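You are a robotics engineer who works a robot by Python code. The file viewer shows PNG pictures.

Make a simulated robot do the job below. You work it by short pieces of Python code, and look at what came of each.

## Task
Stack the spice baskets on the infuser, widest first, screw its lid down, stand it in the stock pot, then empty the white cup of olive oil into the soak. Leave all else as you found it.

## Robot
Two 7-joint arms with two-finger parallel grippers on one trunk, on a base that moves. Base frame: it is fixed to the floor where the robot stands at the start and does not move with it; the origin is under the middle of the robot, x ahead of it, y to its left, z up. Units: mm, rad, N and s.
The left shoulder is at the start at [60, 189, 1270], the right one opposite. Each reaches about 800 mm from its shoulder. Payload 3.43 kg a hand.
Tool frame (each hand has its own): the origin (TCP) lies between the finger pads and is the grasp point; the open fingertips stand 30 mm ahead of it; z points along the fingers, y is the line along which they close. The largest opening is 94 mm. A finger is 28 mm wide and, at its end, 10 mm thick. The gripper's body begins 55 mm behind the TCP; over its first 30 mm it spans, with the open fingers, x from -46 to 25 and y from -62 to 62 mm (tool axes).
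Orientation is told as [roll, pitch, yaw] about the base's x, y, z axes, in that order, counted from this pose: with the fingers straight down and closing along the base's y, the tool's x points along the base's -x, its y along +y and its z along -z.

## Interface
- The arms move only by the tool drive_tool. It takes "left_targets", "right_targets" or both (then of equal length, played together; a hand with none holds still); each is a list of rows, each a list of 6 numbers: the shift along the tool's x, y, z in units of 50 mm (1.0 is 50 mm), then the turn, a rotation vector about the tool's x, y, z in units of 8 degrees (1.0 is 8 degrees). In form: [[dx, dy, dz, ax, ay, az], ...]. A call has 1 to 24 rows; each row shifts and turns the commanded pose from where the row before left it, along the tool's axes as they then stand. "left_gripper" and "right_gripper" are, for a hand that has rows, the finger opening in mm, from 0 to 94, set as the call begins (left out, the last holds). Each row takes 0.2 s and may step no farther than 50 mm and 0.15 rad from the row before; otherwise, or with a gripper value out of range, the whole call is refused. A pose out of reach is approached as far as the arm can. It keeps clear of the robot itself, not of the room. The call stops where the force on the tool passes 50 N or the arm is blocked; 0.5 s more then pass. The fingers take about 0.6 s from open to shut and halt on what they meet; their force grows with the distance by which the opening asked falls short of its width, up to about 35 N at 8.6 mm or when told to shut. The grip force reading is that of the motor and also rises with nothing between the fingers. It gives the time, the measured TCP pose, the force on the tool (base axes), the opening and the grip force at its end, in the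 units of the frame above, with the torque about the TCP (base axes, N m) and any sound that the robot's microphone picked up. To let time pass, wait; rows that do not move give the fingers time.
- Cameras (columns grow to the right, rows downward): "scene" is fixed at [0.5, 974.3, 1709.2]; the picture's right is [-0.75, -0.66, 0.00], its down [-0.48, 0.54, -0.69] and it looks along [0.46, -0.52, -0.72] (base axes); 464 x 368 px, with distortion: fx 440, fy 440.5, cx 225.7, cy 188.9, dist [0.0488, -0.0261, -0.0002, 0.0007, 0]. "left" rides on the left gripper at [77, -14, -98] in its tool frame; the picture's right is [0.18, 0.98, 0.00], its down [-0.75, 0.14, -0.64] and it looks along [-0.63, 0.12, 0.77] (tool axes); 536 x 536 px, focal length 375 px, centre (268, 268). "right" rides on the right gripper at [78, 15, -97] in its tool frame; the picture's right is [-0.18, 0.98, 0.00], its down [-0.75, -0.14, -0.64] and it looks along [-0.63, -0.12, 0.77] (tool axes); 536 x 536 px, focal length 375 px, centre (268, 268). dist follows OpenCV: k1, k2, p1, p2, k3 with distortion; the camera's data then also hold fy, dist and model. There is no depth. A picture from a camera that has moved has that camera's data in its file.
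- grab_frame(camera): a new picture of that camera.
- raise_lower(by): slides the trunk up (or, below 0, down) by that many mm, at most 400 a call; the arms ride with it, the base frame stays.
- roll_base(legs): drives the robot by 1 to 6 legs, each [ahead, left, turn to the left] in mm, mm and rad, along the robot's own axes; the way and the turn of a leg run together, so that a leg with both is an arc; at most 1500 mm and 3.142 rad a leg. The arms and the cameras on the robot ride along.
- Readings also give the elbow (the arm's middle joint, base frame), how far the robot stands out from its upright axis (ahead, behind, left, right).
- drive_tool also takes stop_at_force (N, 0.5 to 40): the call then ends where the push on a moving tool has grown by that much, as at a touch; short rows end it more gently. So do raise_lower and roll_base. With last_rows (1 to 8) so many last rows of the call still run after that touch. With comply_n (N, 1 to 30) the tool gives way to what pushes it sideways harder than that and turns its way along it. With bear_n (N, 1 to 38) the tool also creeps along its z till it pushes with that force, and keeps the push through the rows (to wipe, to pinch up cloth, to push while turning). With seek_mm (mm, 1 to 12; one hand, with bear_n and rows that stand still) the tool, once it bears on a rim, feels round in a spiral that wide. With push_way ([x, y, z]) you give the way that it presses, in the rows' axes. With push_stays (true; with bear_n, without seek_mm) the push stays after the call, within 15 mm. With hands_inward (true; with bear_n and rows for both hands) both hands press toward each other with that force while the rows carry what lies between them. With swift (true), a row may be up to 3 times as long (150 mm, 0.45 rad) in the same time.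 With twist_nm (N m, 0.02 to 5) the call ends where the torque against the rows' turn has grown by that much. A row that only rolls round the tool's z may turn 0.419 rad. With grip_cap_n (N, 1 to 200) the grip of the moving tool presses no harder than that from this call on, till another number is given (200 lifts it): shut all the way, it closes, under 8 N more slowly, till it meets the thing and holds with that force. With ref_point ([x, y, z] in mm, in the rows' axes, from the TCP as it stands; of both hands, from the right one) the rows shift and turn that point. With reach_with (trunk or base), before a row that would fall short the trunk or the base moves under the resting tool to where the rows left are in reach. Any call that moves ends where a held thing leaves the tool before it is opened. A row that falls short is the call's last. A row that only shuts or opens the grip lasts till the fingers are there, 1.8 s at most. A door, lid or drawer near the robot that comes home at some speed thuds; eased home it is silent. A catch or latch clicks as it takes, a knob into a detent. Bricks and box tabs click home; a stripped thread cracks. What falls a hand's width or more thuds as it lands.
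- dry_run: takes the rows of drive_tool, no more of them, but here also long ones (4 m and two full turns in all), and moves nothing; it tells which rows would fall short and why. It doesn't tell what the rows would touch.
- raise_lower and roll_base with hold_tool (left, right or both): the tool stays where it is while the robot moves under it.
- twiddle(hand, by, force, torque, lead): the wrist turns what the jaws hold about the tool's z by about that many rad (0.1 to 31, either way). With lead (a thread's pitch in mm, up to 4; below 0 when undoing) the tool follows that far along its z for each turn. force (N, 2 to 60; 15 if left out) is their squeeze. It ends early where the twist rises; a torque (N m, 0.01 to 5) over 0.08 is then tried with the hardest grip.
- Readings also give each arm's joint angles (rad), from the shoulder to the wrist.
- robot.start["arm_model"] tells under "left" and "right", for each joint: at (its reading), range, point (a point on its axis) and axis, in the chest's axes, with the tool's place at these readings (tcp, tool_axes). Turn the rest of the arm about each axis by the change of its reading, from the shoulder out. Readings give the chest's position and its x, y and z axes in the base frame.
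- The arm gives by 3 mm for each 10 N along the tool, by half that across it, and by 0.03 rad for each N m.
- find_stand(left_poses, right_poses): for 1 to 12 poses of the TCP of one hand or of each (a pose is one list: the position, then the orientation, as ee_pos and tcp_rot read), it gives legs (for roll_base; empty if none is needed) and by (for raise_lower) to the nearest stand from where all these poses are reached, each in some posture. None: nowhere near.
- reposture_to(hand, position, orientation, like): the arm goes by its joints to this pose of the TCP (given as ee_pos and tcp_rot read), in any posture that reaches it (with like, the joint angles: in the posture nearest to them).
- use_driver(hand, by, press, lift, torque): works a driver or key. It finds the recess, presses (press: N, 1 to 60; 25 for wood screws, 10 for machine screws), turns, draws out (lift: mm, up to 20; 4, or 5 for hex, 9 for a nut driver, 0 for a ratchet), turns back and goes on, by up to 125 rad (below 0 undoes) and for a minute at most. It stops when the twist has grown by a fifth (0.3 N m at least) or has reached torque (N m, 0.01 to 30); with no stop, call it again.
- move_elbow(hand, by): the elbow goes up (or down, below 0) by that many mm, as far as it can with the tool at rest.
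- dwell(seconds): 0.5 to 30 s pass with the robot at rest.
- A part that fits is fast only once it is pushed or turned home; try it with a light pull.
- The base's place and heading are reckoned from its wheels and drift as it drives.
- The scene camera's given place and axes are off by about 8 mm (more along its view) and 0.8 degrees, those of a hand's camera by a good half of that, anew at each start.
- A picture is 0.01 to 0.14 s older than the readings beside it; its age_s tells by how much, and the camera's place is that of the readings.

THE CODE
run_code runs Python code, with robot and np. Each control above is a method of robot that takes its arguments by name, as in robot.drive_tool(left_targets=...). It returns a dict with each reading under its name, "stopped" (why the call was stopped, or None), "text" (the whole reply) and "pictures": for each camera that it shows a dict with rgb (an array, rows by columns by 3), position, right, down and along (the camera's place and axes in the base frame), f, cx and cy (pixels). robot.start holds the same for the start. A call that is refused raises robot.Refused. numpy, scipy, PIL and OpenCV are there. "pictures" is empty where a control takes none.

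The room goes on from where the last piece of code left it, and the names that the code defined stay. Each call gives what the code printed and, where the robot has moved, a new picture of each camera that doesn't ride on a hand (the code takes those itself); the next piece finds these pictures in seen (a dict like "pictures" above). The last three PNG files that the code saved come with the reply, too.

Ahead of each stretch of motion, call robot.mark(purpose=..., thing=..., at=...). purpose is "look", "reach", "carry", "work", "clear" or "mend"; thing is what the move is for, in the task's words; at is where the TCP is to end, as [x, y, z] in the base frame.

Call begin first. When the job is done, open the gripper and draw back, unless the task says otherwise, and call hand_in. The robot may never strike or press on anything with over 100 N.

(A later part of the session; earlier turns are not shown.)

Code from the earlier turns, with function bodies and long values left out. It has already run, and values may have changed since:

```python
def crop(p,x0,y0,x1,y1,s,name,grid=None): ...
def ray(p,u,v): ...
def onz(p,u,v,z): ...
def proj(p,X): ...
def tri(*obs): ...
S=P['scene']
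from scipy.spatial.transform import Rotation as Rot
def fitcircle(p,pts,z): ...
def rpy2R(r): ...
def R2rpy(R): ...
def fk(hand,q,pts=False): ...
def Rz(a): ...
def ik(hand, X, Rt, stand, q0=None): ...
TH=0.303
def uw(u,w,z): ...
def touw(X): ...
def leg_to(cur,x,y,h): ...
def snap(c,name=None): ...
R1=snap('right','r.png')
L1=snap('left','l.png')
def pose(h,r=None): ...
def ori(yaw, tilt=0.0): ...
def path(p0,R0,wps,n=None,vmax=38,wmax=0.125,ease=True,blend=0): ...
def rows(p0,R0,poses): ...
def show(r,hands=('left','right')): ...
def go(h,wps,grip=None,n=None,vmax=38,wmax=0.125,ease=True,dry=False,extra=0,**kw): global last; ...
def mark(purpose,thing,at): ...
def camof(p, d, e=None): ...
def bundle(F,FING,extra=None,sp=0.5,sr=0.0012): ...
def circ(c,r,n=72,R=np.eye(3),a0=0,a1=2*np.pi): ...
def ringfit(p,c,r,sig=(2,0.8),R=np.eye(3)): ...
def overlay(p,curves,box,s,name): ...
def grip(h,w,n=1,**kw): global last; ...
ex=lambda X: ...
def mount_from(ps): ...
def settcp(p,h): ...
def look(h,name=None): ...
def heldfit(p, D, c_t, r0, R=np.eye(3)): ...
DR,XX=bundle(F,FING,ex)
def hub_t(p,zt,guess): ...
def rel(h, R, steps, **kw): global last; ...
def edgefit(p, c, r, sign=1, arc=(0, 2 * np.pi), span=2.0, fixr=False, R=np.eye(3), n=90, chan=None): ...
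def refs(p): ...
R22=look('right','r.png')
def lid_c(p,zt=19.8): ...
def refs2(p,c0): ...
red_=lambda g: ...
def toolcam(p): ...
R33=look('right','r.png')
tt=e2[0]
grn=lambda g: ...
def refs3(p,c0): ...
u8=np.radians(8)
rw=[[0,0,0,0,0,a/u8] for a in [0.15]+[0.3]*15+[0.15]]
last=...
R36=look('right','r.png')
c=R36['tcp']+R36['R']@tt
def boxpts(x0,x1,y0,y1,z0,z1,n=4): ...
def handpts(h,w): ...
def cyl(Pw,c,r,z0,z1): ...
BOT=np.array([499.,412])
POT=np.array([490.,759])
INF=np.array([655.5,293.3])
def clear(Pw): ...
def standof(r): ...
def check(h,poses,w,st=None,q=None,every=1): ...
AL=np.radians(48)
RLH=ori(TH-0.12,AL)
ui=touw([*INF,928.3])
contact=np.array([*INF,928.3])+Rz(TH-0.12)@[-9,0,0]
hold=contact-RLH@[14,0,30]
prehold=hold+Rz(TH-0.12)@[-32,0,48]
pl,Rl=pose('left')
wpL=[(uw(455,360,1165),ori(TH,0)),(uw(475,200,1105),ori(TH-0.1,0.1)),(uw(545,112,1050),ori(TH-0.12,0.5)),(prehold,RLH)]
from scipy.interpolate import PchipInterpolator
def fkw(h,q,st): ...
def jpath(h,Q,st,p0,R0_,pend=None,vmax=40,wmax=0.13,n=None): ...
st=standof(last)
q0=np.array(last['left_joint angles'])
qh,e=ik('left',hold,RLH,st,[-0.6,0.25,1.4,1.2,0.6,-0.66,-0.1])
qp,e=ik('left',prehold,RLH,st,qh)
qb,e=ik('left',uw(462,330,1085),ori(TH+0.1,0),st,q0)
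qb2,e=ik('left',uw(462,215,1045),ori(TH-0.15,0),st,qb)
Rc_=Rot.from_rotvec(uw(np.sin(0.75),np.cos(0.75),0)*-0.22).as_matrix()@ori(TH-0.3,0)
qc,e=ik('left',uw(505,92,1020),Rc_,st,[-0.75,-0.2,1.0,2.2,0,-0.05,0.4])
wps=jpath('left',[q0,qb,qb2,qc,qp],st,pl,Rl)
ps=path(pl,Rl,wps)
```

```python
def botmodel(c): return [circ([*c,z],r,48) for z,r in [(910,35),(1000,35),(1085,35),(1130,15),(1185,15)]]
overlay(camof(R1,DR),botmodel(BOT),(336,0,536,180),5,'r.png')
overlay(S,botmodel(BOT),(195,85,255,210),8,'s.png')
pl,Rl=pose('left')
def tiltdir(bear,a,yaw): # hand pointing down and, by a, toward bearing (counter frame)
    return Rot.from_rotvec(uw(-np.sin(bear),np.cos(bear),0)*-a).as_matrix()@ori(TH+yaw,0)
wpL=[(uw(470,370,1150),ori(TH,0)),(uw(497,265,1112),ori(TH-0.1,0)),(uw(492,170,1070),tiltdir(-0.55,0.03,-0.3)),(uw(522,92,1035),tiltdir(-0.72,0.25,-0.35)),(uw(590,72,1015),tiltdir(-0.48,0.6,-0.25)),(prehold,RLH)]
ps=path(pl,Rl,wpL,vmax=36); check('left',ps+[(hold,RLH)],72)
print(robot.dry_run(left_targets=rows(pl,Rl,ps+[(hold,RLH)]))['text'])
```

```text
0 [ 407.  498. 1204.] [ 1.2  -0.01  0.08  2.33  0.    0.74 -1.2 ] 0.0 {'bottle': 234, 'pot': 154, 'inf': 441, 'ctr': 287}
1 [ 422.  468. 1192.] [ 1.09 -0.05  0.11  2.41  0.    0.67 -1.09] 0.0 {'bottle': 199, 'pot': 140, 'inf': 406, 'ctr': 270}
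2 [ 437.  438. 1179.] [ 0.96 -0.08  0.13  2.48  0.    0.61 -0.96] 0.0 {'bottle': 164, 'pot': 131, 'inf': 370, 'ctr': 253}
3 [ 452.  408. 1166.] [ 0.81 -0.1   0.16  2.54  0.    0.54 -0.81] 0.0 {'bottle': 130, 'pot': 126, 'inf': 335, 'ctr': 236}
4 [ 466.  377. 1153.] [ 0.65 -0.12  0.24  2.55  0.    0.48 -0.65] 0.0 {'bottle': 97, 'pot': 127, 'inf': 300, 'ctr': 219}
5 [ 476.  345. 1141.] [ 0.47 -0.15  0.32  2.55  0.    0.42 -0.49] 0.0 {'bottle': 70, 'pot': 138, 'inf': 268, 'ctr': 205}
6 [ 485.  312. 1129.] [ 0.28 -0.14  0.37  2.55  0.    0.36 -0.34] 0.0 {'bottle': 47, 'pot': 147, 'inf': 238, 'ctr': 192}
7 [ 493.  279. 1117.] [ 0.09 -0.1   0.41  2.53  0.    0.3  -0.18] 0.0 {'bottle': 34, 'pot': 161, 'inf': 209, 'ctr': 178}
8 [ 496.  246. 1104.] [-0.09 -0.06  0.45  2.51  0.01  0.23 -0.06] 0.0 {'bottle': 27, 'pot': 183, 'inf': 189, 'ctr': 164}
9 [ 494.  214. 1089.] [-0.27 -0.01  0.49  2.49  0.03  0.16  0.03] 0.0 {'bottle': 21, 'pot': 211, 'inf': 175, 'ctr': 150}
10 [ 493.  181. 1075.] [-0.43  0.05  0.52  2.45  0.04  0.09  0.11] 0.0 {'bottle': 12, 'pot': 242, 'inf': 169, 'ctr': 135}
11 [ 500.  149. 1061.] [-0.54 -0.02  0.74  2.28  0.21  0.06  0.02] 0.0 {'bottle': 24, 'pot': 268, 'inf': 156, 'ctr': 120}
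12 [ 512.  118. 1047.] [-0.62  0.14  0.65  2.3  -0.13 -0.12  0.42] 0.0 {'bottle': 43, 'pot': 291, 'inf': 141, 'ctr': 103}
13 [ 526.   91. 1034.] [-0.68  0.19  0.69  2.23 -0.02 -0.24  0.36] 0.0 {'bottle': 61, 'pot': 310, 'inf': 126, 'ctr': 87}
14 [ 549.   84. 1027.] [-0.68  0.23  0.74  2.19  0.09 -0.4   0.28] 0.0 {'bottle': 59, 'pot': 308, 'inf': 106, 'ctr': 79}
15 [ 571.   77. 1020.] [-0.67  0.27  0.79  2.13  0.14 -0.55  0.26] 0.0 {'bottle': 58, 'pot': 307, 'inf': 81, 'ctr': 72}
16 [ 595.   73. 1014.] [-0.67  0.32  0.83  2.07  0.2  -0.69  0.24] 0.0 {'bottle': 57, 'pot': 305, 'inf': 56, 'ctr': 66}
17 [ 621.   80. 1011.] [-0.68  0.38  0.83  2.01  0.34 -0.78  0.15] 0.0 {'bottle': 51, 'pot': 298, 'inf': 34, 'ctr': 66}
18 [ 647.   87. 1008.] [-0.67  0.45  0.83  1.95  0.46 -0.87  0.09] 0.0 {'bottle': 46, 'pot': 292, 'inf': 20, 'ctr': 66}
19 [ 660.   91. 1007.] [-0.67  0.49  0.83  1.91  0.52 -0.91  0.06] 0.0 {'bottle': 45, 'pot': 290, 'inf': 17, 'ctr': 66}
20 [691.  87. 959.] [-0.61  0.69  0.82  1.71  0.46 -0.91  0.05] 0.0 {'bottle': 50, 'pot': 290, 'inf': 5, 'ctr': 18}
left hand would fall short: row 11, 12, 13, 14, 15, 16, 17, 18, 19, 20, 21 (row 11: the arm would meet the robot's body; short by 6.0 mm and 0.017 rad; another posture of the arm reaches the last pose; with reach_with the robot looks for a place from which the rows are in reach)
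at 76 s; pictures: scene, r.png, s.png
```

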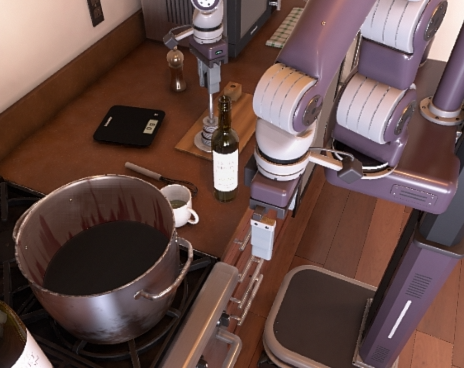

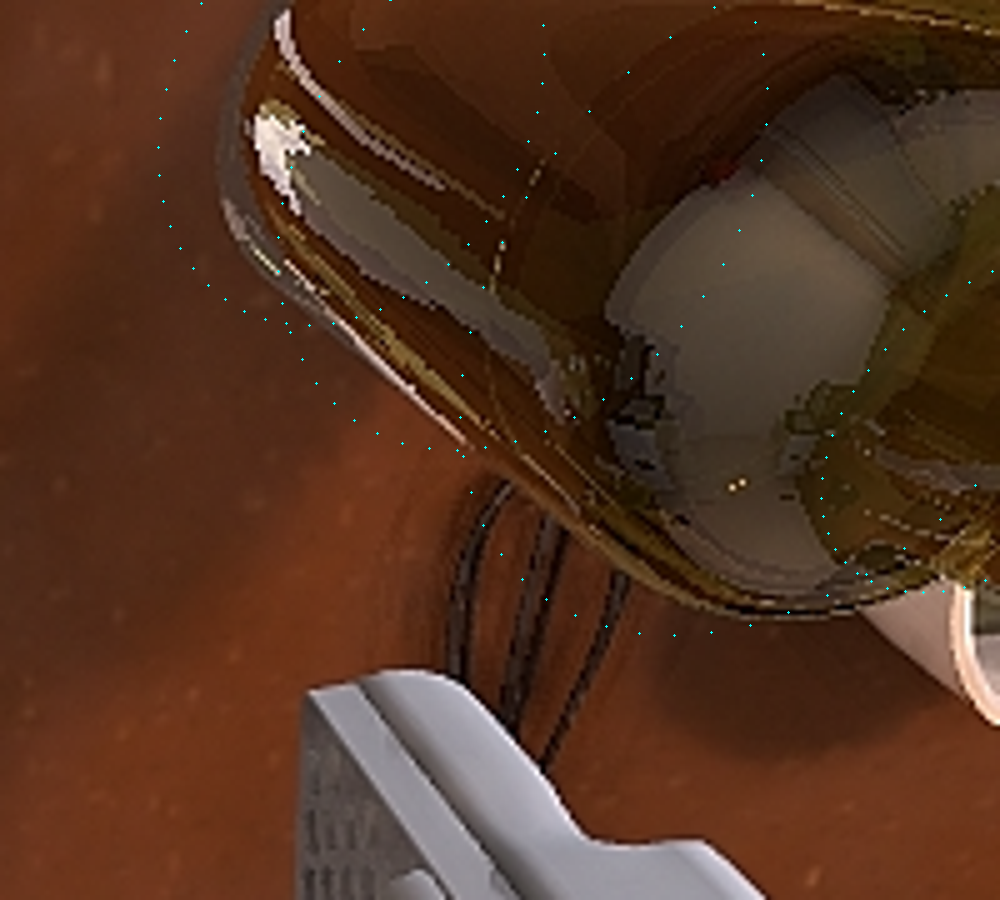

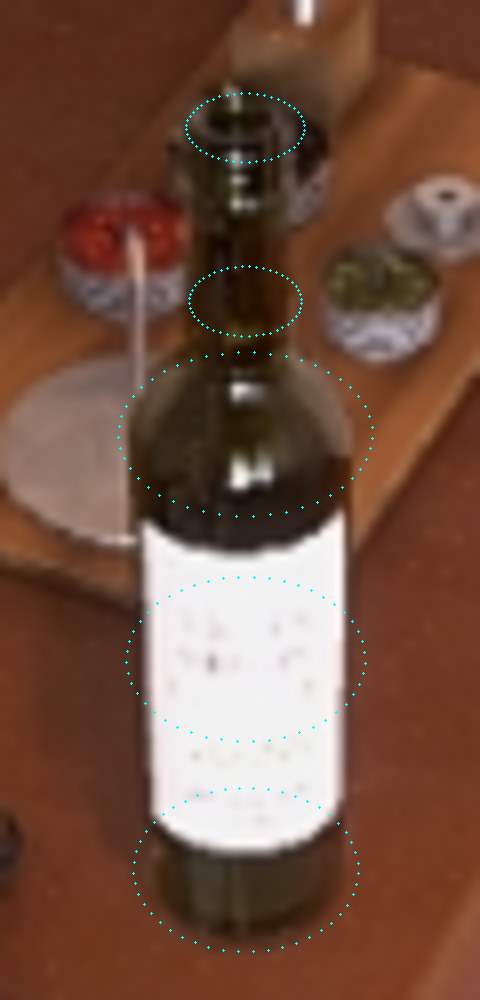

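```python
BOT=np.array([498.5,418])
def clear(Pw):
    U=Pw@Rz(TH)
    ctr=np.where(U[:,0]>535,U[:,2]-910,np.hypot(535-U[:,0],np.maximum(U[:,2]-910,0))).min()
    return dict(bottle=min(cyl(Pw,BOT,32,900,1115),cyl(Pw,BOT,16,900,1195)),pot=cyl(Pw,POT,136,900,1107),inf=min(cyl(Pw,INF,30.5,900,950),cyl(Pw,INF,25.5,900,992),cyl(Pw,INF,11,900,1003),cyl(Pw,INF,7.5,900,1100),cyl(Pw,INF,15,1100,1132)),ctr=ctr)
prehold=hold+Rz(TH-0.12)@[-40,0,48]
wpL=[(uw(470,370,1155),ori(TH,0)),(uw(497,265,1122),ori(TH,0)),(uw(498,170,1098),tiltdir(-0.48,0.04,0)),(uw(540,92,1055),tiltdir(-0.65,0.27,-0.1)),(uw(595,76,1022),tiltdir(-0.45,0.6,-0.12)),(prehold,RLH)]
ps=path(pl,Rl,wpL,vmax=36); check('left',ps+[(hold,RLH)],72)
print(robot.dry_run(left_targets=rows(pl,Rl,ps+[(hold,RLH)]))['text'])
```

```text
0 [ 407.  498. 1205.] [ 1.2  -0.01  0.08  2.33  0.    0.74 -1.2 ] 0.0 {'bottle': 230, 'pot': 154, 'inf': 441, 'ctr': 288}
1 [ 422.  468. 1193.] [ 1.09 -0.05  0.1   2.41  0.    0.68 -1.09] 0.0 {'bottle': 196, 'pot': 141, 'inf': 406, 'ctr': 271}
2 [ 436.  438. 1182.] [ 0.97 -0.08  0.13  2.48  0.    0.62 -0.97] 0.0 {'bottle': 162, 'pot': 132, 'inf': 372, 'ctr': 255}
3 [ 451.  408. 1170.] [ 0.82 -0.1   0.16  2.53  0.    0.56 -0.82] 0.0 {'bottle': 128, 'pot': 127, 'inf': 337, 'ctr': 240}
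4 [ 466.  378. 1158.] [ 0.65 -0.13  0.22  2.55  0.    0.5  -0.65] 0.0 {'bottle': 96, 'pot': 128, 'inf': 303, 'ctr': 225}
5 [ 476.  346. 1148.] [ 0.48 -0.16  0.3   2.55  0.    0.45 -0.48] 0.0 {'bottle': 69, 'pot': 139, 'inf': 270, 'ctr': 212}
6 [ 485.  314. 1137.] [ 0.29 -0.16  0.35  2.55  0.    0.4  -0.29] 0.0 {'bottle': 49, 'pot': 150, 'inf': 240, 'ctr': 200}
7 [ 493.  281. 1127.] [ 0.1  -0.13  0.39  2.53  0.    0.35 -0.1 ] 0.0 {'bottle': 37, 'pot': 164, 'inf': 211, 'ctr': 189}
8 [ 497.  247. 1118.] [-0.08 -0.1   0.41  2.52  0.01  0.3   0.07] 0.0 {'bottle': 31, 'pot': 184, 'inf': 187, 'ctr': 179}
9 [ 498.  213. 1109.] [-0.26 -0.07  0.44  2.5   0.02  0.25  0.24] 0.0 {'bottle': 30, 'pot': 210, 'inf': 171, 'ctr': 170}
10 [ 498.  179. 1100.] [-0.43 -0.02  0.46  2.46  0.01  0.21  0.42] 0.0 {'bottle': 33, 'pot': 238, 'inf': 159, 'ctr': 161}
11 [ 509.  149. 1086.] [-0.52  0.04  0.5   2.4   0.06  0.1   0.44] 0.0 {'bottle': 39, 'pot': 258, 'inf': 146, 'ctr': 145}
12 [ 524.  121. 1071.] [-0.59  0.17  0.45  2.39 -0.11 -0.06  0.64] 0.0 {'bottle': 42, 'pot': 277, 'inf': 135, 'ctr': 125}
13 [ 539.   93. 1056.] [-0.65  0.24  0.49  2.32 -0.01 -0.18  0.56] 0.0 {'bottle': 60, 'pot': 297, 'inf': 121, 'ctr': 106}
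14 [ 559.   86. 1044.] [-0.65  0.3   0.54  2.29  0.12 -0.37  0.43] 0.0 {'bottle': 61, 'pot': 297, 'inf': 107, 'ctr': 93}
15 [ 579.   81. 1032.] [-0.66  0.35  0.6   2.24  0.16 -0.56  0.39] 0.0 {'bottle': 61, 'pot': 297, 'inf': 81, 'ctr': 80}
16 [ 599.   77. 1021.] [-0.66  0.42  0.66  2.18  0.21 -0.73  0.34] 0.0 {'bottle': 63, 'pot': 296, 'inf': 57, 'ctr': 70}
17 [ 620.   83. 1015.] [-0.68  0.48  0.67  2.13  0.35 -0.82  0.23] 0.0 {'bottle': 60, 'pot': 293, 'inf': 39, 'ctr': 68}
18 [ 641.   89. 1010.] [-0.69  0.55  0.68  2.07  0.46 -0.93  0.15] 0.0 {'bottle': 58, 'pot': 291, 'inf': 25, 'ctr': 66}
19 [ 652.   92. 1007.] [-0.69  0.59  0.68  2.03  0.51 -0.98  0.11] 0.0 {'bottle': 57, 'pot': 290, 'inf': 22, 'ctr': 66}
20 [691.  87. 959.] [-0.61  0.79  0.65  1.82  0.45 -0.95  0.07] 0.0 {'bottle': 62, 'pot': 290, 'inf': 5, 'ctr': 18}
left hand would fall short: row 13, 14, 15, 16, 17, 18, 19, 20, 21 (row 13: the arm would meet the robot's body; short by 28.0 mm and 0.07 rad; another posture of the arm reaches the last pose; with reach_with the robot looks for a place from which the rows are in reach)
at 76 s; pictures: scene
```

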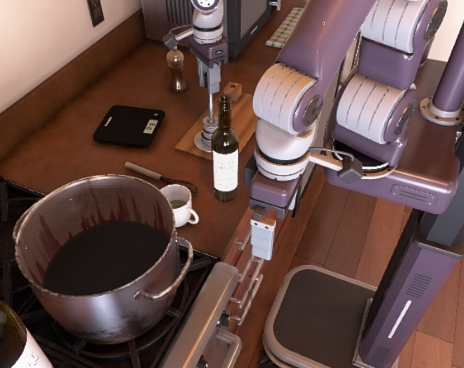

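```python
def trial(wpL,verbose=False):
    ps=path(pl,Rl,wpL,vmax=36)
    if verbose: check('left',ps+[(hold,RLH)],72)
    print(len(ps),robot.dry_run(left_targets=rows(pl,Rl,ps+[(hold,RLH)]))['text'][:200])
base_=[(uw(470,370,1155),ori(TH,0)),(uw(497,265,1122),ori(TH,0)),(uw(503,180,1102),ori(TH,0))]
V1=base_+[(uw(552,115,1075),tiltdir(-0.56,0.08,-0.05)),(uw(590,85,1040),tiltdir(-0.55,0.36,-0.1)),(prehold,RLH)]
trial(V1,True)
V2=base_+[(uw(552,115,1085),tiltdir(-0.56,0.05,0.3)),(uw(600,80,1045),tiltdir(-0.55,0.36,0.1)),(prehold,RLH)]
trial(V2)
```

```text
0 [ 407.  498. 1205.] [ 1.2  -0.01  0.08  2.33  0.    0.74 -1.2 ] 0.0 {'bottle': 231, 'pot': 154, 'inf': 442, 'ctr': 288}
1 [ 421.  469. 1194.] [ 1.1  -0.05  0.1   2.41  0.    0.68 -1.1 ] 0.0 {'bottle': 197, 'pot': 141, 'inf': 408, 'ctr': 272}
2 [ 436.  440. 1182.] [ 0.97 -0.08  0.13  2.48  0.    0.62 -0.97] 0.0 {'bottle': 164, 'pot': 132, 'inf': 374, 'ctr': 256}
3 [ 450.  411. 1171.] [ 0.83 -0.1   0.15  2.53  0.    0.56 -0.83] 0.0 {'bottle': 131, 'pot': 127, 'inf': 340, 'ctr': 241}
4 [ 464.  381. 1159.] [ 0.67 -0.13  0.22  2.55  0.    0.51 -0.67] 0.0 {'bottle': 99, 'pot': 128, 'inf': 306, 'ctr': 226}
5 [ 475.  350. 1149.] [ 0.5  -0.16  0.29  2.55  0.    0.46 -0.5 ] 0.0 {'bottle': 72, 'pot': 137, 'inf': 274, 'ctr': 213}
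6 [ 483.  318. 1139.] [ 0.32 -0.17  0.35  2.55  0.    0.41 -0.32] 0.0 {'bottle': 52, 'pot': 149, 'inf': 244, 'ctr': 202}
7 [ 491.  286. 1129.] [ 0.13 -0.14  0.38  2.54  0.    0.36 -0.13] 0.0 {'bottle': 39, 'pot': 161, 'inf': 215, 'ctr': 191}
8 [ 498.  254. 1119.] [-0.05 -0.1   0.41  2.52  0.    0.32  0.05] 0.0 {'bottle': 30, 'pot': 179, 'inf': 190, 'ctr': 180}
9 [ 500.  220. 1111.] [-0.23 -0.06  0.42  2.49  0.    0.29  0.23] 0.0 {'bottle': 26, 'pot': 203, 'inf': 171, 'ctr': 172}
10 [ 503.  187. 1104.] [-0.39 -0.01  0.44  2.44  0.    0.27  0.38] 0.0 {'bottle': 24, 'pot': 230, 'inf': 155, 'ctr': 164}
11 [ 519.  159. 1093.] [-0.47  0.07  0.45  2.36  0.01  0.24  0.44] 0.0 {'bottle': 30, 'pot': 247, 'inf': 133, 'ctr': 153}
12 [ 539.  133. 1082.] [-0.53  0.15  0.46  2.27  0.01  0.21  0.48] 0.0 {'bottle': 34, 'pot': 264, 'inf': 113, 'ctr': 140}
13 [ 557.  111. 1070.] [-0.56  0.21  0.47  2.2  -0.    0.13  0.51] 0.0 {'bottle': 45, 'pot': 279, 'inf': 96, 'ctr': 126}
14 [ 573.   98. 1056.] [-0.57  0.28  0.48  2.21  0.09 -0.06  0.4 ] 0.0 {'bottle': 52, 'pot': 286, 'inf': 87, 'ctr': 108}
15 [ 589.   86. 1041.] [-0.58  0.32  0.55  2.17  0.04 -0.25  0.44] 0.0 {'bottle': 58, 'pot': 291, 'inf': 79, 'ctr': 91}
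16 [ 603.   86. 1033.] [-0.61  0.37  0.56  2.17  0.24 -0.41  0.26] 0.0 {'bottle': 58, 'pot': 291, 'inf': 62, 'ctr': 84}
17 [ 617.   88. 1025.] [-0.64  0.42  0.6   2.15  0.35 -0.58  0.18] 0.0 {'bottle': 58, 'pot': 290, 'inf': 48, 'ctr': 78}
18 [ 631.   89. 1018.] [-0.66  0.48  0.64  2.11  0.42 -0.74  0.14] 0.0 {'bottle': 57, 'pot': 290, 'inf': 36, 'ctr': 73}
19 [ 645.   91. 1011.] [-0.68  0.54  0.68  2.05  0.48 -0.9   0.11] 0.0 {'bottle': 57, 'pot': 290, 'inf': 25, 'ctr': 68}
20 [ 652.   92. 1007.] [-0.69  0.58  0.7   2.02  0.51 -0.97  0.1 ] 0.0 {'bottle': 57, 'pot': 290, 'inf': 22, 'ctr': 66}
21 [691.  87. 959.] [-0.61  0.78  0.67  1.81  0.45 -0.95  0.07] 0.0 {'bottle': 62, 'pot': 290, 'inf': 5, 'ctr': 18}
21 left hand would fall short: row 17 (row 17: joint 2 at its end (1 is at the shoulder); short by 6.0 mm and 0.052 rad; another posture of the arm reaches the last pose; with reach_with the robot looks 
22 every row is in reach
at 76 s; pictures: scene
```

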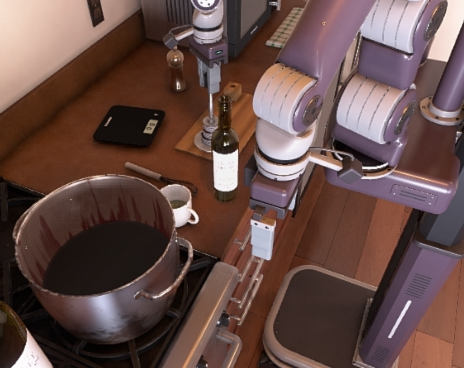

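```python
ps=path(pl,Rl,V2,vmax=36); check('left',ps[7:],72,q=[0.13,-0.14,0.38,2.54,0,0.36,-0.13])
mark('reach','infuser foot',hold)
go('left',V2[:4],grip=74,vmax=34)
L2=look('left','l.png')
```

```text
0 [ 492.  283. 1128.] [ 0.11 -0.13  0.38  2.54  0.    0.36 -0.11] 0.0 {'bottle': 39, 'pot': 162, 'inf': 213, 'ctr': 189}
1 [ 498.  250. 1118.] [-0.07 -0.1   0.41  2.51  0.    0.32  0.07] 0.0 {'bottle': 30, 'pot': 182, 'inf': 188, 'ctr': 179}
2 [ 500.  216. 1110.] [-0.25 -0.05  0.43  2.48  0.    0.29  0.25] 0.0 {'bottle': 27, 'pot': 206, 'inf': 169, 'ctr': 171}
3 [ 503.  182. 1102.] [-0.41  0.    0.44  2.43  0.    0.27  0.4 ] 0.0 {'bottle': 25, 'pot': 233, 'inf': 153, 'ctr': 163}
4 [ 521.  156. 1096.] [-0.48  0.08  0.44  2.34  0.02  0.26  0.57] 0.0 {'bottle': 29, 'pot': 247, 'inf': 126, 'ctr': 155}
5 [ 541.  130. 1089.] [-0.53  0.15  0.43  2.25  0.01  0.26  0.75] 0.0 {'bottle': 38, 'pot': 263, 'inf': 101, 'ctr': 147}
6 [ 559.  110. 1079.] [-0.56  0.21  0.44  2.19 -0.02  0.2   0.85] 0.0 {'bottle': 40, 'pot': 274, 'inf': 84, 'ctr': 135}
7 [ 575.   98. 1066.] [-0.57  0.19  0.57  2.12 -0.16  0.07  0.94] 0.0 {'bottle': 44, 'pot': 280, 'inf': 78, 'ctr': 118}
8 [ 591.   87. 1053.] [-0.58  0.28  0.54  2.14  0.11 -0.11  0.61] 0.0 {'bottle': 53, 'pot': 285, 'inf': 72, 'ctr': 102}
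9 [ 604.   81. 1042.] [-0.59  0.32  0.57  2.13  0.18 -0.27  0.5 ] 0.0 {'bottle': 58, 'pot': 288, 'inf': 66, 'ctr': 89}
10 [ 615.   83. 1034.] [-0.62  0.37  0.57  2.13  0.34 -0.42  0.32] 0.0 {'bottle': 59, 'pot': 288, 'inf': 55, 'ctr': 83}
11 [ 625.   86. 1026.] [-0.65  0.42  0.6   2.12  0.41 -0.58  0.23] 0.0 {'bottle': 59, 'pot': 289, 'inf': 43, 'ctr': 77}
12 [ 636.   88. 1018.] [-0.67  0.48  0.64  2.09  0.46 -0.74  0.17] 0.0 {'bottle': 59, 'pot': 289, 'inf': 33, 'ctr': 72}
13 [ 646.   91. 1011.] [-0.68  0.54  0.69  2.04  0.5  -0.89  0.12] 0.0 {'bottle': 58, 'pot': 290, 'inf': 25, 'ctr': 68}
14 [ 652.   92. 1007.] [-0.69  0.57  0.71  2.01  0.51 -0.97  0.1 ] 0.0 {'bottle': 57, 'pot': 290, 'inf': 22, 'ctr': 66}
t 80.1 stopped None
left [490.5, 271.5, 1087.8] uw [ 549.2  112.8 1087.8] [-0.033, -0.033, 0.602] F [1.1, 0.7, 1.0] T [0.0, 0.0, -0.03] w 73.9 gf 0.1 q [-0.572, 0.197, 0.377, 2.232, -0.014, 0.29, 0.89]
  > left joints allow a turn about the tool's z of: [3.84, -2.094]
at 80 s; pictures: scene, l.png
```

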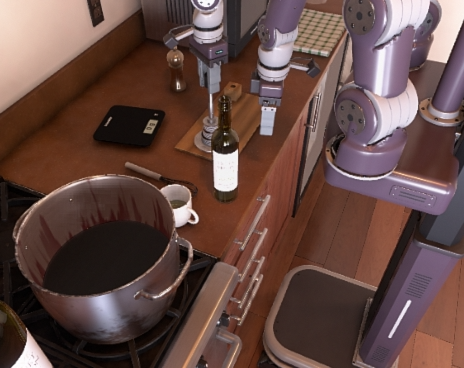

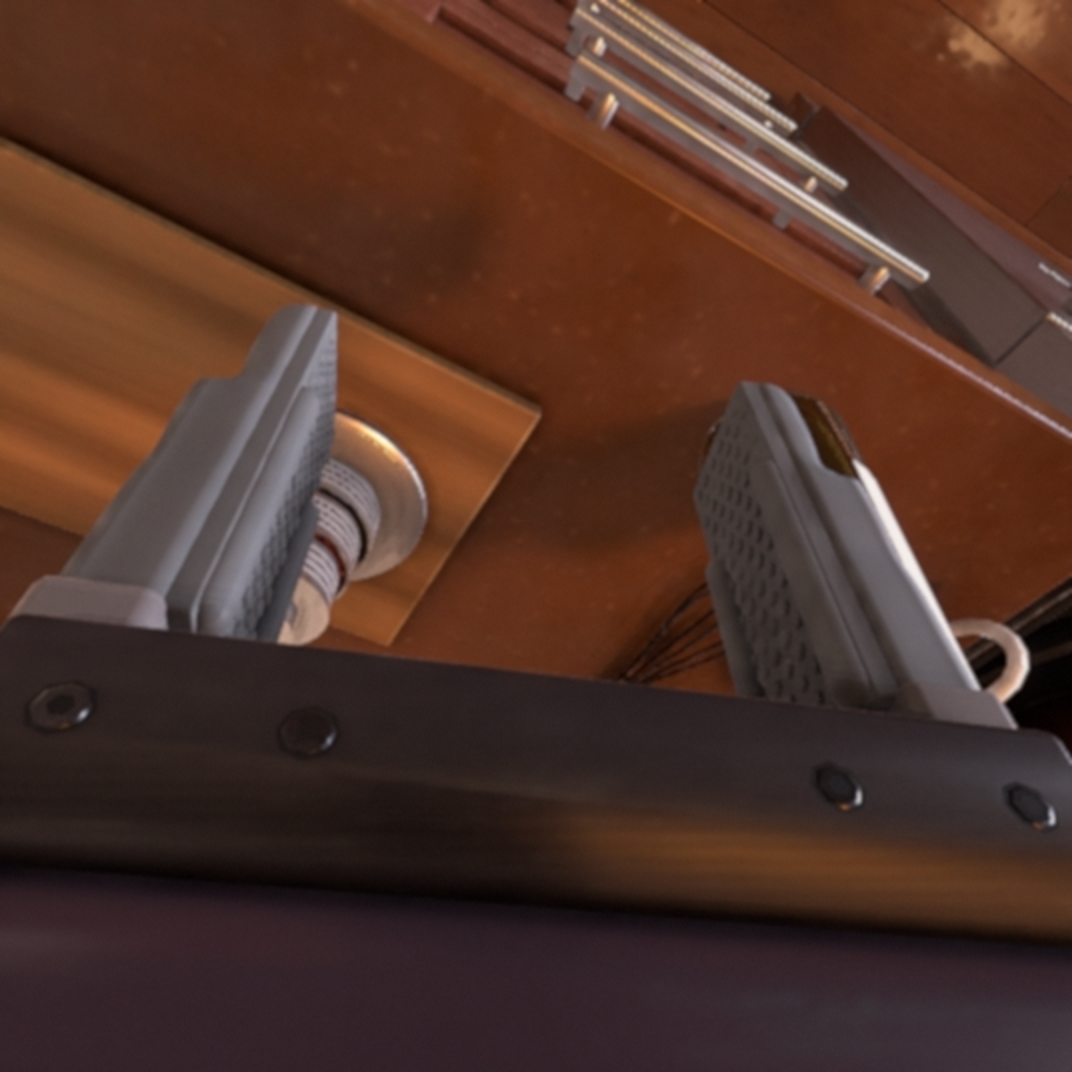

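```python
wp=[(uw(600,82,1047),tiltdir(-0.57,0.36,0.1)),(prehold,RLH)]
go('left',wp,wmax=0.11,dry=True)
go('left',wp,wmax=0.11,extra=1)
L3=look('left','l.png'); R37=look('right','r.png')
print(last['right_ee_pos'],last['right_ft_force'],last['chest position'])
```

```text
left hand would fall short: row 5 (row 5: joint 2 at its end (1 is at the shoulder); short by 5.0 mm and 0.035 rad; another posture of the arm reaches the last pose; with reach_with the robot looks for a place from which the rows are in reach)
t 81.6 stopped None
left [553.4, 260.2, 1043.8] uw [ 605.8   83.2 1043.8] [-0.214, -0.353, 0.409] F [0.0, -0.1, 0.1] T [0.0, 0.03, 0.01] w 73.9 gf 0.0 q [-0.585, -0.309, 1.361, 1.616, -0.709, 0.084, 1.353]
  > left hand out of reach, approached as far as the arm can: row 5 (row 5: joint 2 at its end (1 is at the shoulder); short by 4.0 mm and 0.035 rad)
  > left joints allow a turn about the tool's z of: [6.283, -1.745]
[656.75, 294.53, 1123.2] [2.0, -0.1, 2.5] [220.4, 148.1, 1256.6]
at 82 s; pictures: scene, l.png, r.png
```

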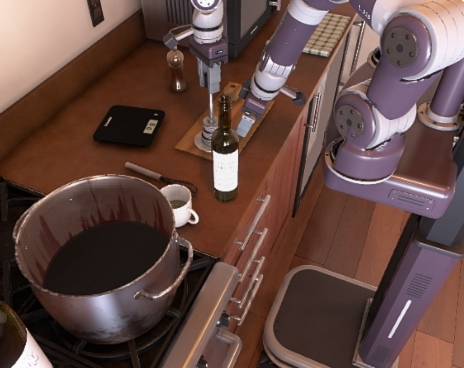

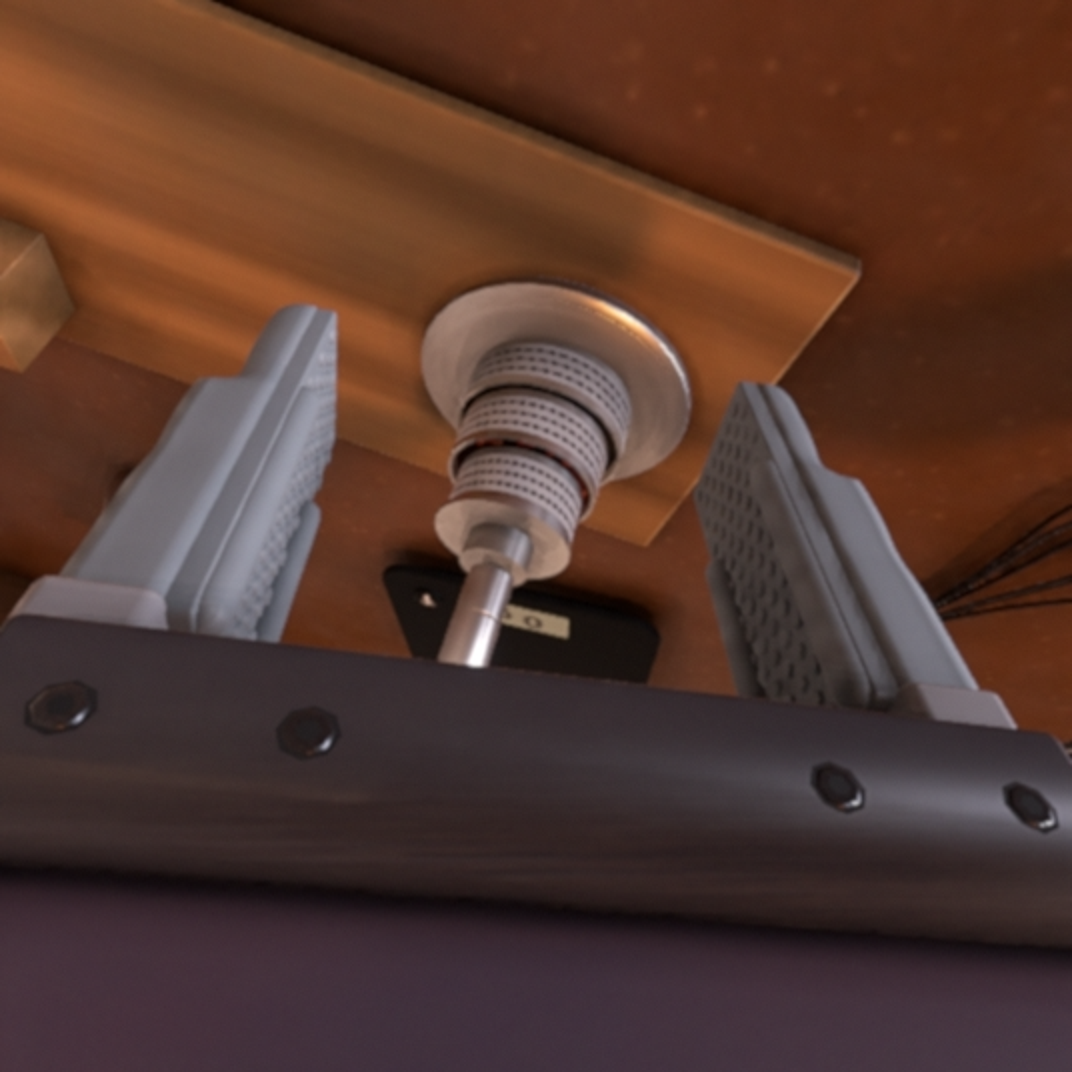

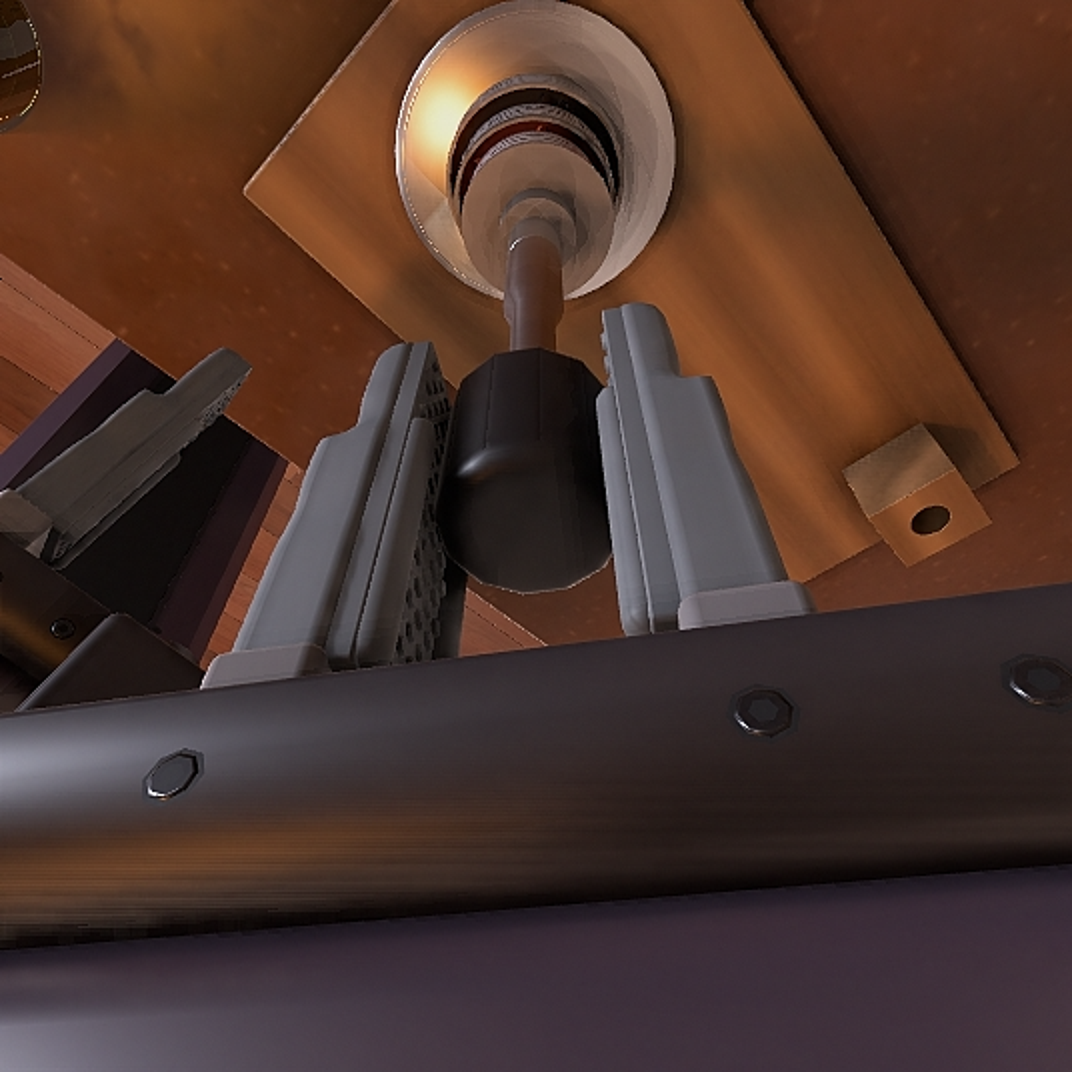

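```python
pl,Rl=pose('left')
def holdpose(bear,al):
    R=ori(TH+bear,al); c=np.array([*INF,928.3])+Rz(TH+bear)@[-9,0,0]
    h_=c-R@[14,0,30]; return h_,h_+Rz(TH+bear)@[-30,0,40],R
for bear in (-0.12,0,0.1,0.2):
    h_,ph,R=holdpose(bear,AL)
    for via in ([],[(pl+uw(12,-3,-10),tiltdir(-0.15,0.45,0.1))]):
        ps=path(pl,Rl,via+[(ph,R)],wmax=0.07)
        print(bear,len(via),len(ps),robot.dry_run(left_targets=rows(pl,Rl,ps+path(ph,R,[(h_,R)],n=3)))['text'][:170])
    check('left',ps+[(h_,R)],72,every=4)
```

```text
-0.12 0 9 every row is in reach
-0.12 1 10 every row is in reach
0 [ 609.   82. 1039.] [-0.6  -0.29  1.38  1.58 -0.98  0.11  1.64] 0.0 {'bottle': 59, 'pot': 289, 'inf': 63, 'ctr': 87}
4 [ 633.   83. 1020.] [-0.68 -0.29  1.59  1.4  -1.77  0.3   2.41] 0.0 {'bottle': 66, 'pot': 294, 'inf': 37, 'ctr': 73}
8 [ 658.   90. 1001.] [-0.67 -0.14  1.64  1.35 -2.37  0.57  2.87] 0.0 {'bottle': 58, 'pot': 290, 'inf': 17, 'ctr': 59}
10 [691.  87. 959.] [-0.61  0.15  1.63  1.11 -2.49  0.62  2.93] 0.0 {'bottle': 62, 'pot': 290, 'inf': 5, 'ctr': 18}
0 0 9 every row is in reach
0 1 9 every row is in reach
0 [ 609.   82. 1039.] [-0.6  -0.29  1.39  1.58 -0.99  0.11  1.65] 0.0 {'bottle': 60, 'pot': 289, 'inf': 63, 'ctr': 87}
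4 [ 636.   82. 1018.] [-0.7  -0.29  1.63  1.34 -1.69  0.36  2.37] 0.0 {'bottle': 70, 'pot': 297, 'inf': 34, 'ctr': 71}
8 [661.  84. 999.] [-0.74 -0.08  1.64  1.26 -2.13  0.63  2.78] 0.0 {'bottle': 71, 'pot': 298, 'inf': 15, 'ctr': 58}
9 [691.  84. 959.] [-0.67  0.17  1.63  1.04 -2.23  0.62  2.82] 0.0 {'bottle': 72, 'pot': 296, 'inf': 5, 'ctr': 18}
0.1 0 9 every row is in reach
0.1 1 9 every row is in reach
0 [ 609.   82. 1039.] [-0.6  -0.29  1.39  1.58 -0.99  0.11  1.65] 0.0 {'bottle': 60, 'pot': 289, 'inf': 63, 'ctr': 87}
4 [ 636.   79. 1018.] [-0.73 -0.28  1.64  1.3  -1.57  0.39  2.31] 0.0 {'bottle': 74, 'pot': 300, 'inf': 35, 'ctr': 72}
8 [661.  79. 999.] [-0.79 -0.04  1.64  1.19 -1.9   0.66  2.68] 0.0 {'bottle': 82, 'pot': 305, 'inf': 15, 'ctr': 58}
9 [691.  82. 959.] [-0.71  0.19  1.63  0.97 -2.01  0.64  2.72] 0.0 {'bottle': 82, 'pot': 299, 'inf': 5, 'ctr': 18}
0.2 0 9 every row is in reach
0.2 1 10 every row is in reach
0 [ 609.   82. 1039.] [-0.6  -0.29  1.38  1.58 -0.98  0.11  1.63] 0.0 {'bottle': 59, 'pot': 289, 'inf': 63, 'ctr': 87}
4 [ 633.   78. 1020.] [-0.73 -0.29  1.64  1.29 -1.41  0.39  2.18] 0.0 {'bottle': 75, 'pot': 301, 'inf': 39, 'ctr': 74}
8 [ 659.   74. 1001.] [-0.82 -0.04  1.64  1.12 -1.69  0.66  2.56] 0.0 {'bottle': 89, 'pot': 311, 'inf': 17, 'ctr': 60}
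10 [692.  80. 959.] [-0.75  0.23  1.63  0.9  -1.81  0.67  2.63] 0.0 {'bottle': 90, 'pot': 304, 'inf': 5, 'ctr': 18}
at 82 s; pictures: scene
```

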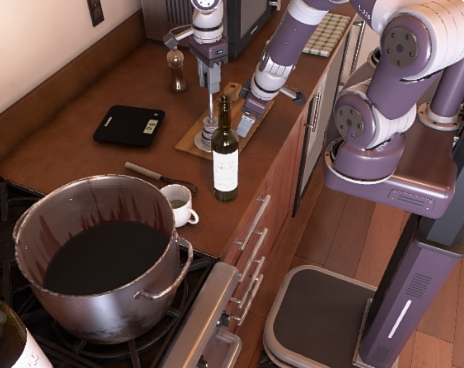

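```python
BEAR=0.05; hold,prehold,RLH=holdpose(BEAR,AL)
go('left',[(prehold+uw(-6,0,4),RLH)],wmax=0.07,extra=1)
L4=look('left','l.png'); R38=look('right','r.png')
print(touw(prehold),touw(L4['tcp']),R2rpy(RLH),R2rpy(L4['R']),last['right_ft_force'],last['chest position'])
```

```text
t 83.8 stopped None
left [601.5, 275.1, 1004.5] uw [ 656.2   83.1 1004.5] [0.001, -0.835, 0.36] F [-0.2, -0.2, 0.2] T [0.01, 0.01, -0.02] w 73.9 gf 0.1 q [-0.78, -0.086, 1.628, 1.267, -1.993, 0.653, 2.73]
  > left joints allow a turn about the tool's z of: [5.585, -0.175]
[661.29377524  81.75236923 998.77794575] [ 655.93851405   83.16609798 1002.66900363] [ 2.77555756e-17 -8.37758041e-01  3.53000000e-01] [-0.001145   -0.83650528  0.35946203] [1.5, 0.2, 2.0] [221.3, 147.1, 1257.4]
at 84 s; pictures: scene, l.png, r.png
```

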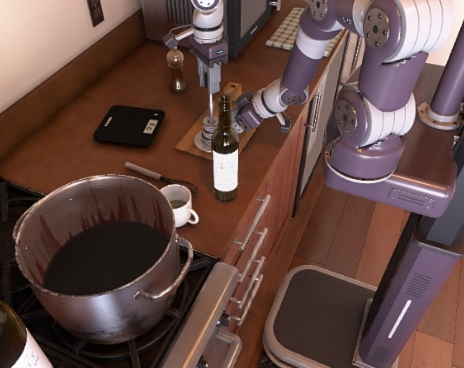

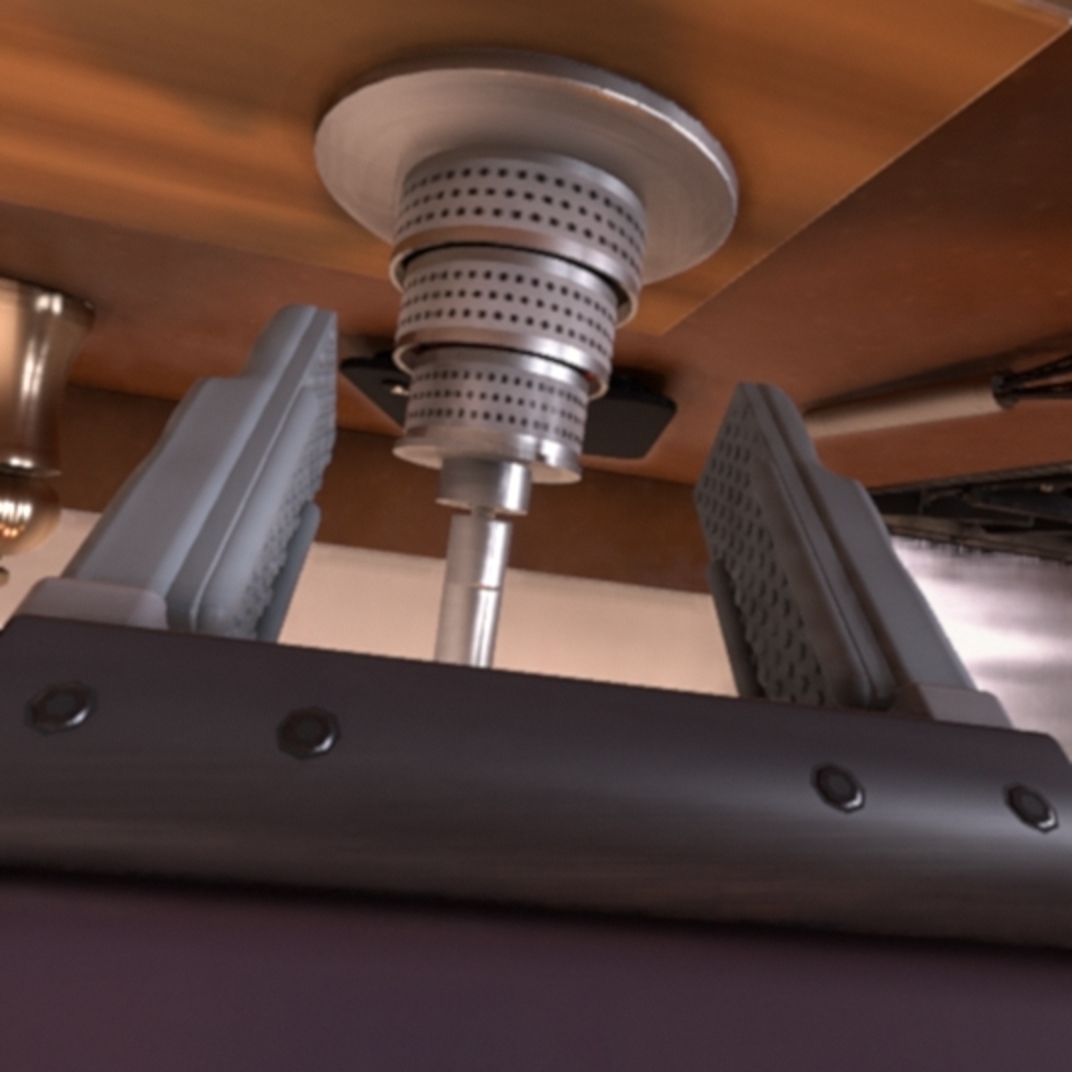

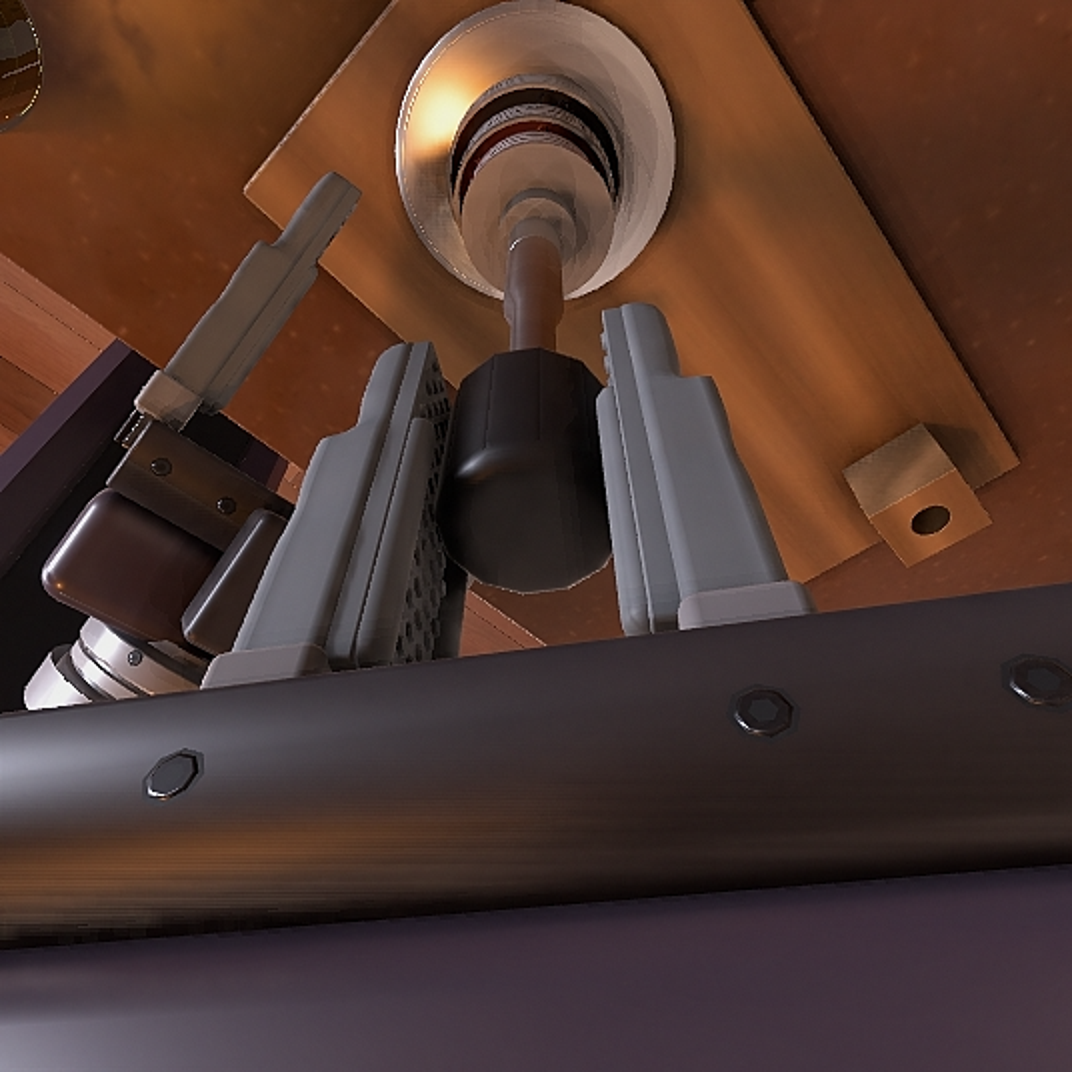

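```python
crop(L4,145,130,390,290,6,'l.png',10)
crop(L4,205,210,285,310,12,'l2.png',5)
cn=tri((camof(R33,DR),97,37.5),(camof(R36,DR),121.5,96),(camof(R22,DR),25,24.5),(camof(R1,DR),311,79)); print(cn)
FL={'cn':[(L2,270.5,205),(L3,430,133),(L4,534,10.5)],'c2':[(L2,195,321.5),(L3,324,273),(L4,331,166.5)],'foot':[(L3,278,193),(L4,262.5,91.5)]}
FINGL=[(L4,74,1,-1,168,156),(L4,74,1,1,370,191),(L4,74,-1,1,347.5,245),(L1,94,1,-1,139.5,150.5),(L1,94,1,1,395.5,194.5),(L1,94,-1,1,369,250),(L1,94,-1,-1,141.5,214)]
for p in (L1,): settcp(p,'left')
exl=lambda X:np.r_[(X['cn']-cn[0])/1.2,(X['c2']-XX['corner2'])/1.5,(X['foot']-[*INF,927.5])/2.5]
DL,XL=bundle(FL,FINGL,exl,sp=0.8,sr=0.002)
C=camof(L4,DL)
overlay(C,[circ([*INF,928],50.3),circ([*INF,948],30.3),circ([*INF,968.5],25.5),circ([*INF,991.5],22.7),circ([*INF,1002.5],11,24),circ([*INF,1006.5],7,24)],(145,10,390,290),4,'l3.png')
```

```text
(array([612.09655039, 338.82251432, 998.65455265]), [105.1, 20.6, 18.3, 74.5])
cost 4328.2 n 30 d [-16.4919   9.3197  20.1874   0.031   -0.0486   0.0325] sd [0.8135 0.5427 1.2284 0.0041 0.0044 0.0032] fg [10.2 -9.9 16.5]
[[ 7.5566e+00 -2.0860e-01  3.6990e+00  1.1000e-03 -8.1000e-03  1.0000e-03]
 [ 5.5380e+00  5.4685e+00  3.9224e+00  5.6000e-03 -2.5000e-03  7.0000e-04]
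 [ 1.8874e+00  2.8741e+00  6.8657e+00  7.0000e-04  6.1000e-03 -4.9000e-03]]
cn [570.  324.3 949.7] [0.8 0.7 0.8] [[-2.5, 1.4], [-0.8, 1.4], [0.6, 1.2]]
c2 [725.2 371.6 943.7] [1.2 0.9 1. ] [[1.3, 0.3], [0.1, 0.2], [-0.1, -1.7]]
foot [666.3 295.1 941.6] [1.4 0.7 1. ] [[1.5, -0.3], [-0.8, 0.1]]
fing [[4.2, 0.1], [-4.1, -4.2], [-2.4, -2.6], [-4.8, -0.3], [4.6, -2.3], [6.5, -3.1], [-1.0, -1.5]]
at 84 s; pictures: l.png, l2.png, l3.png
```

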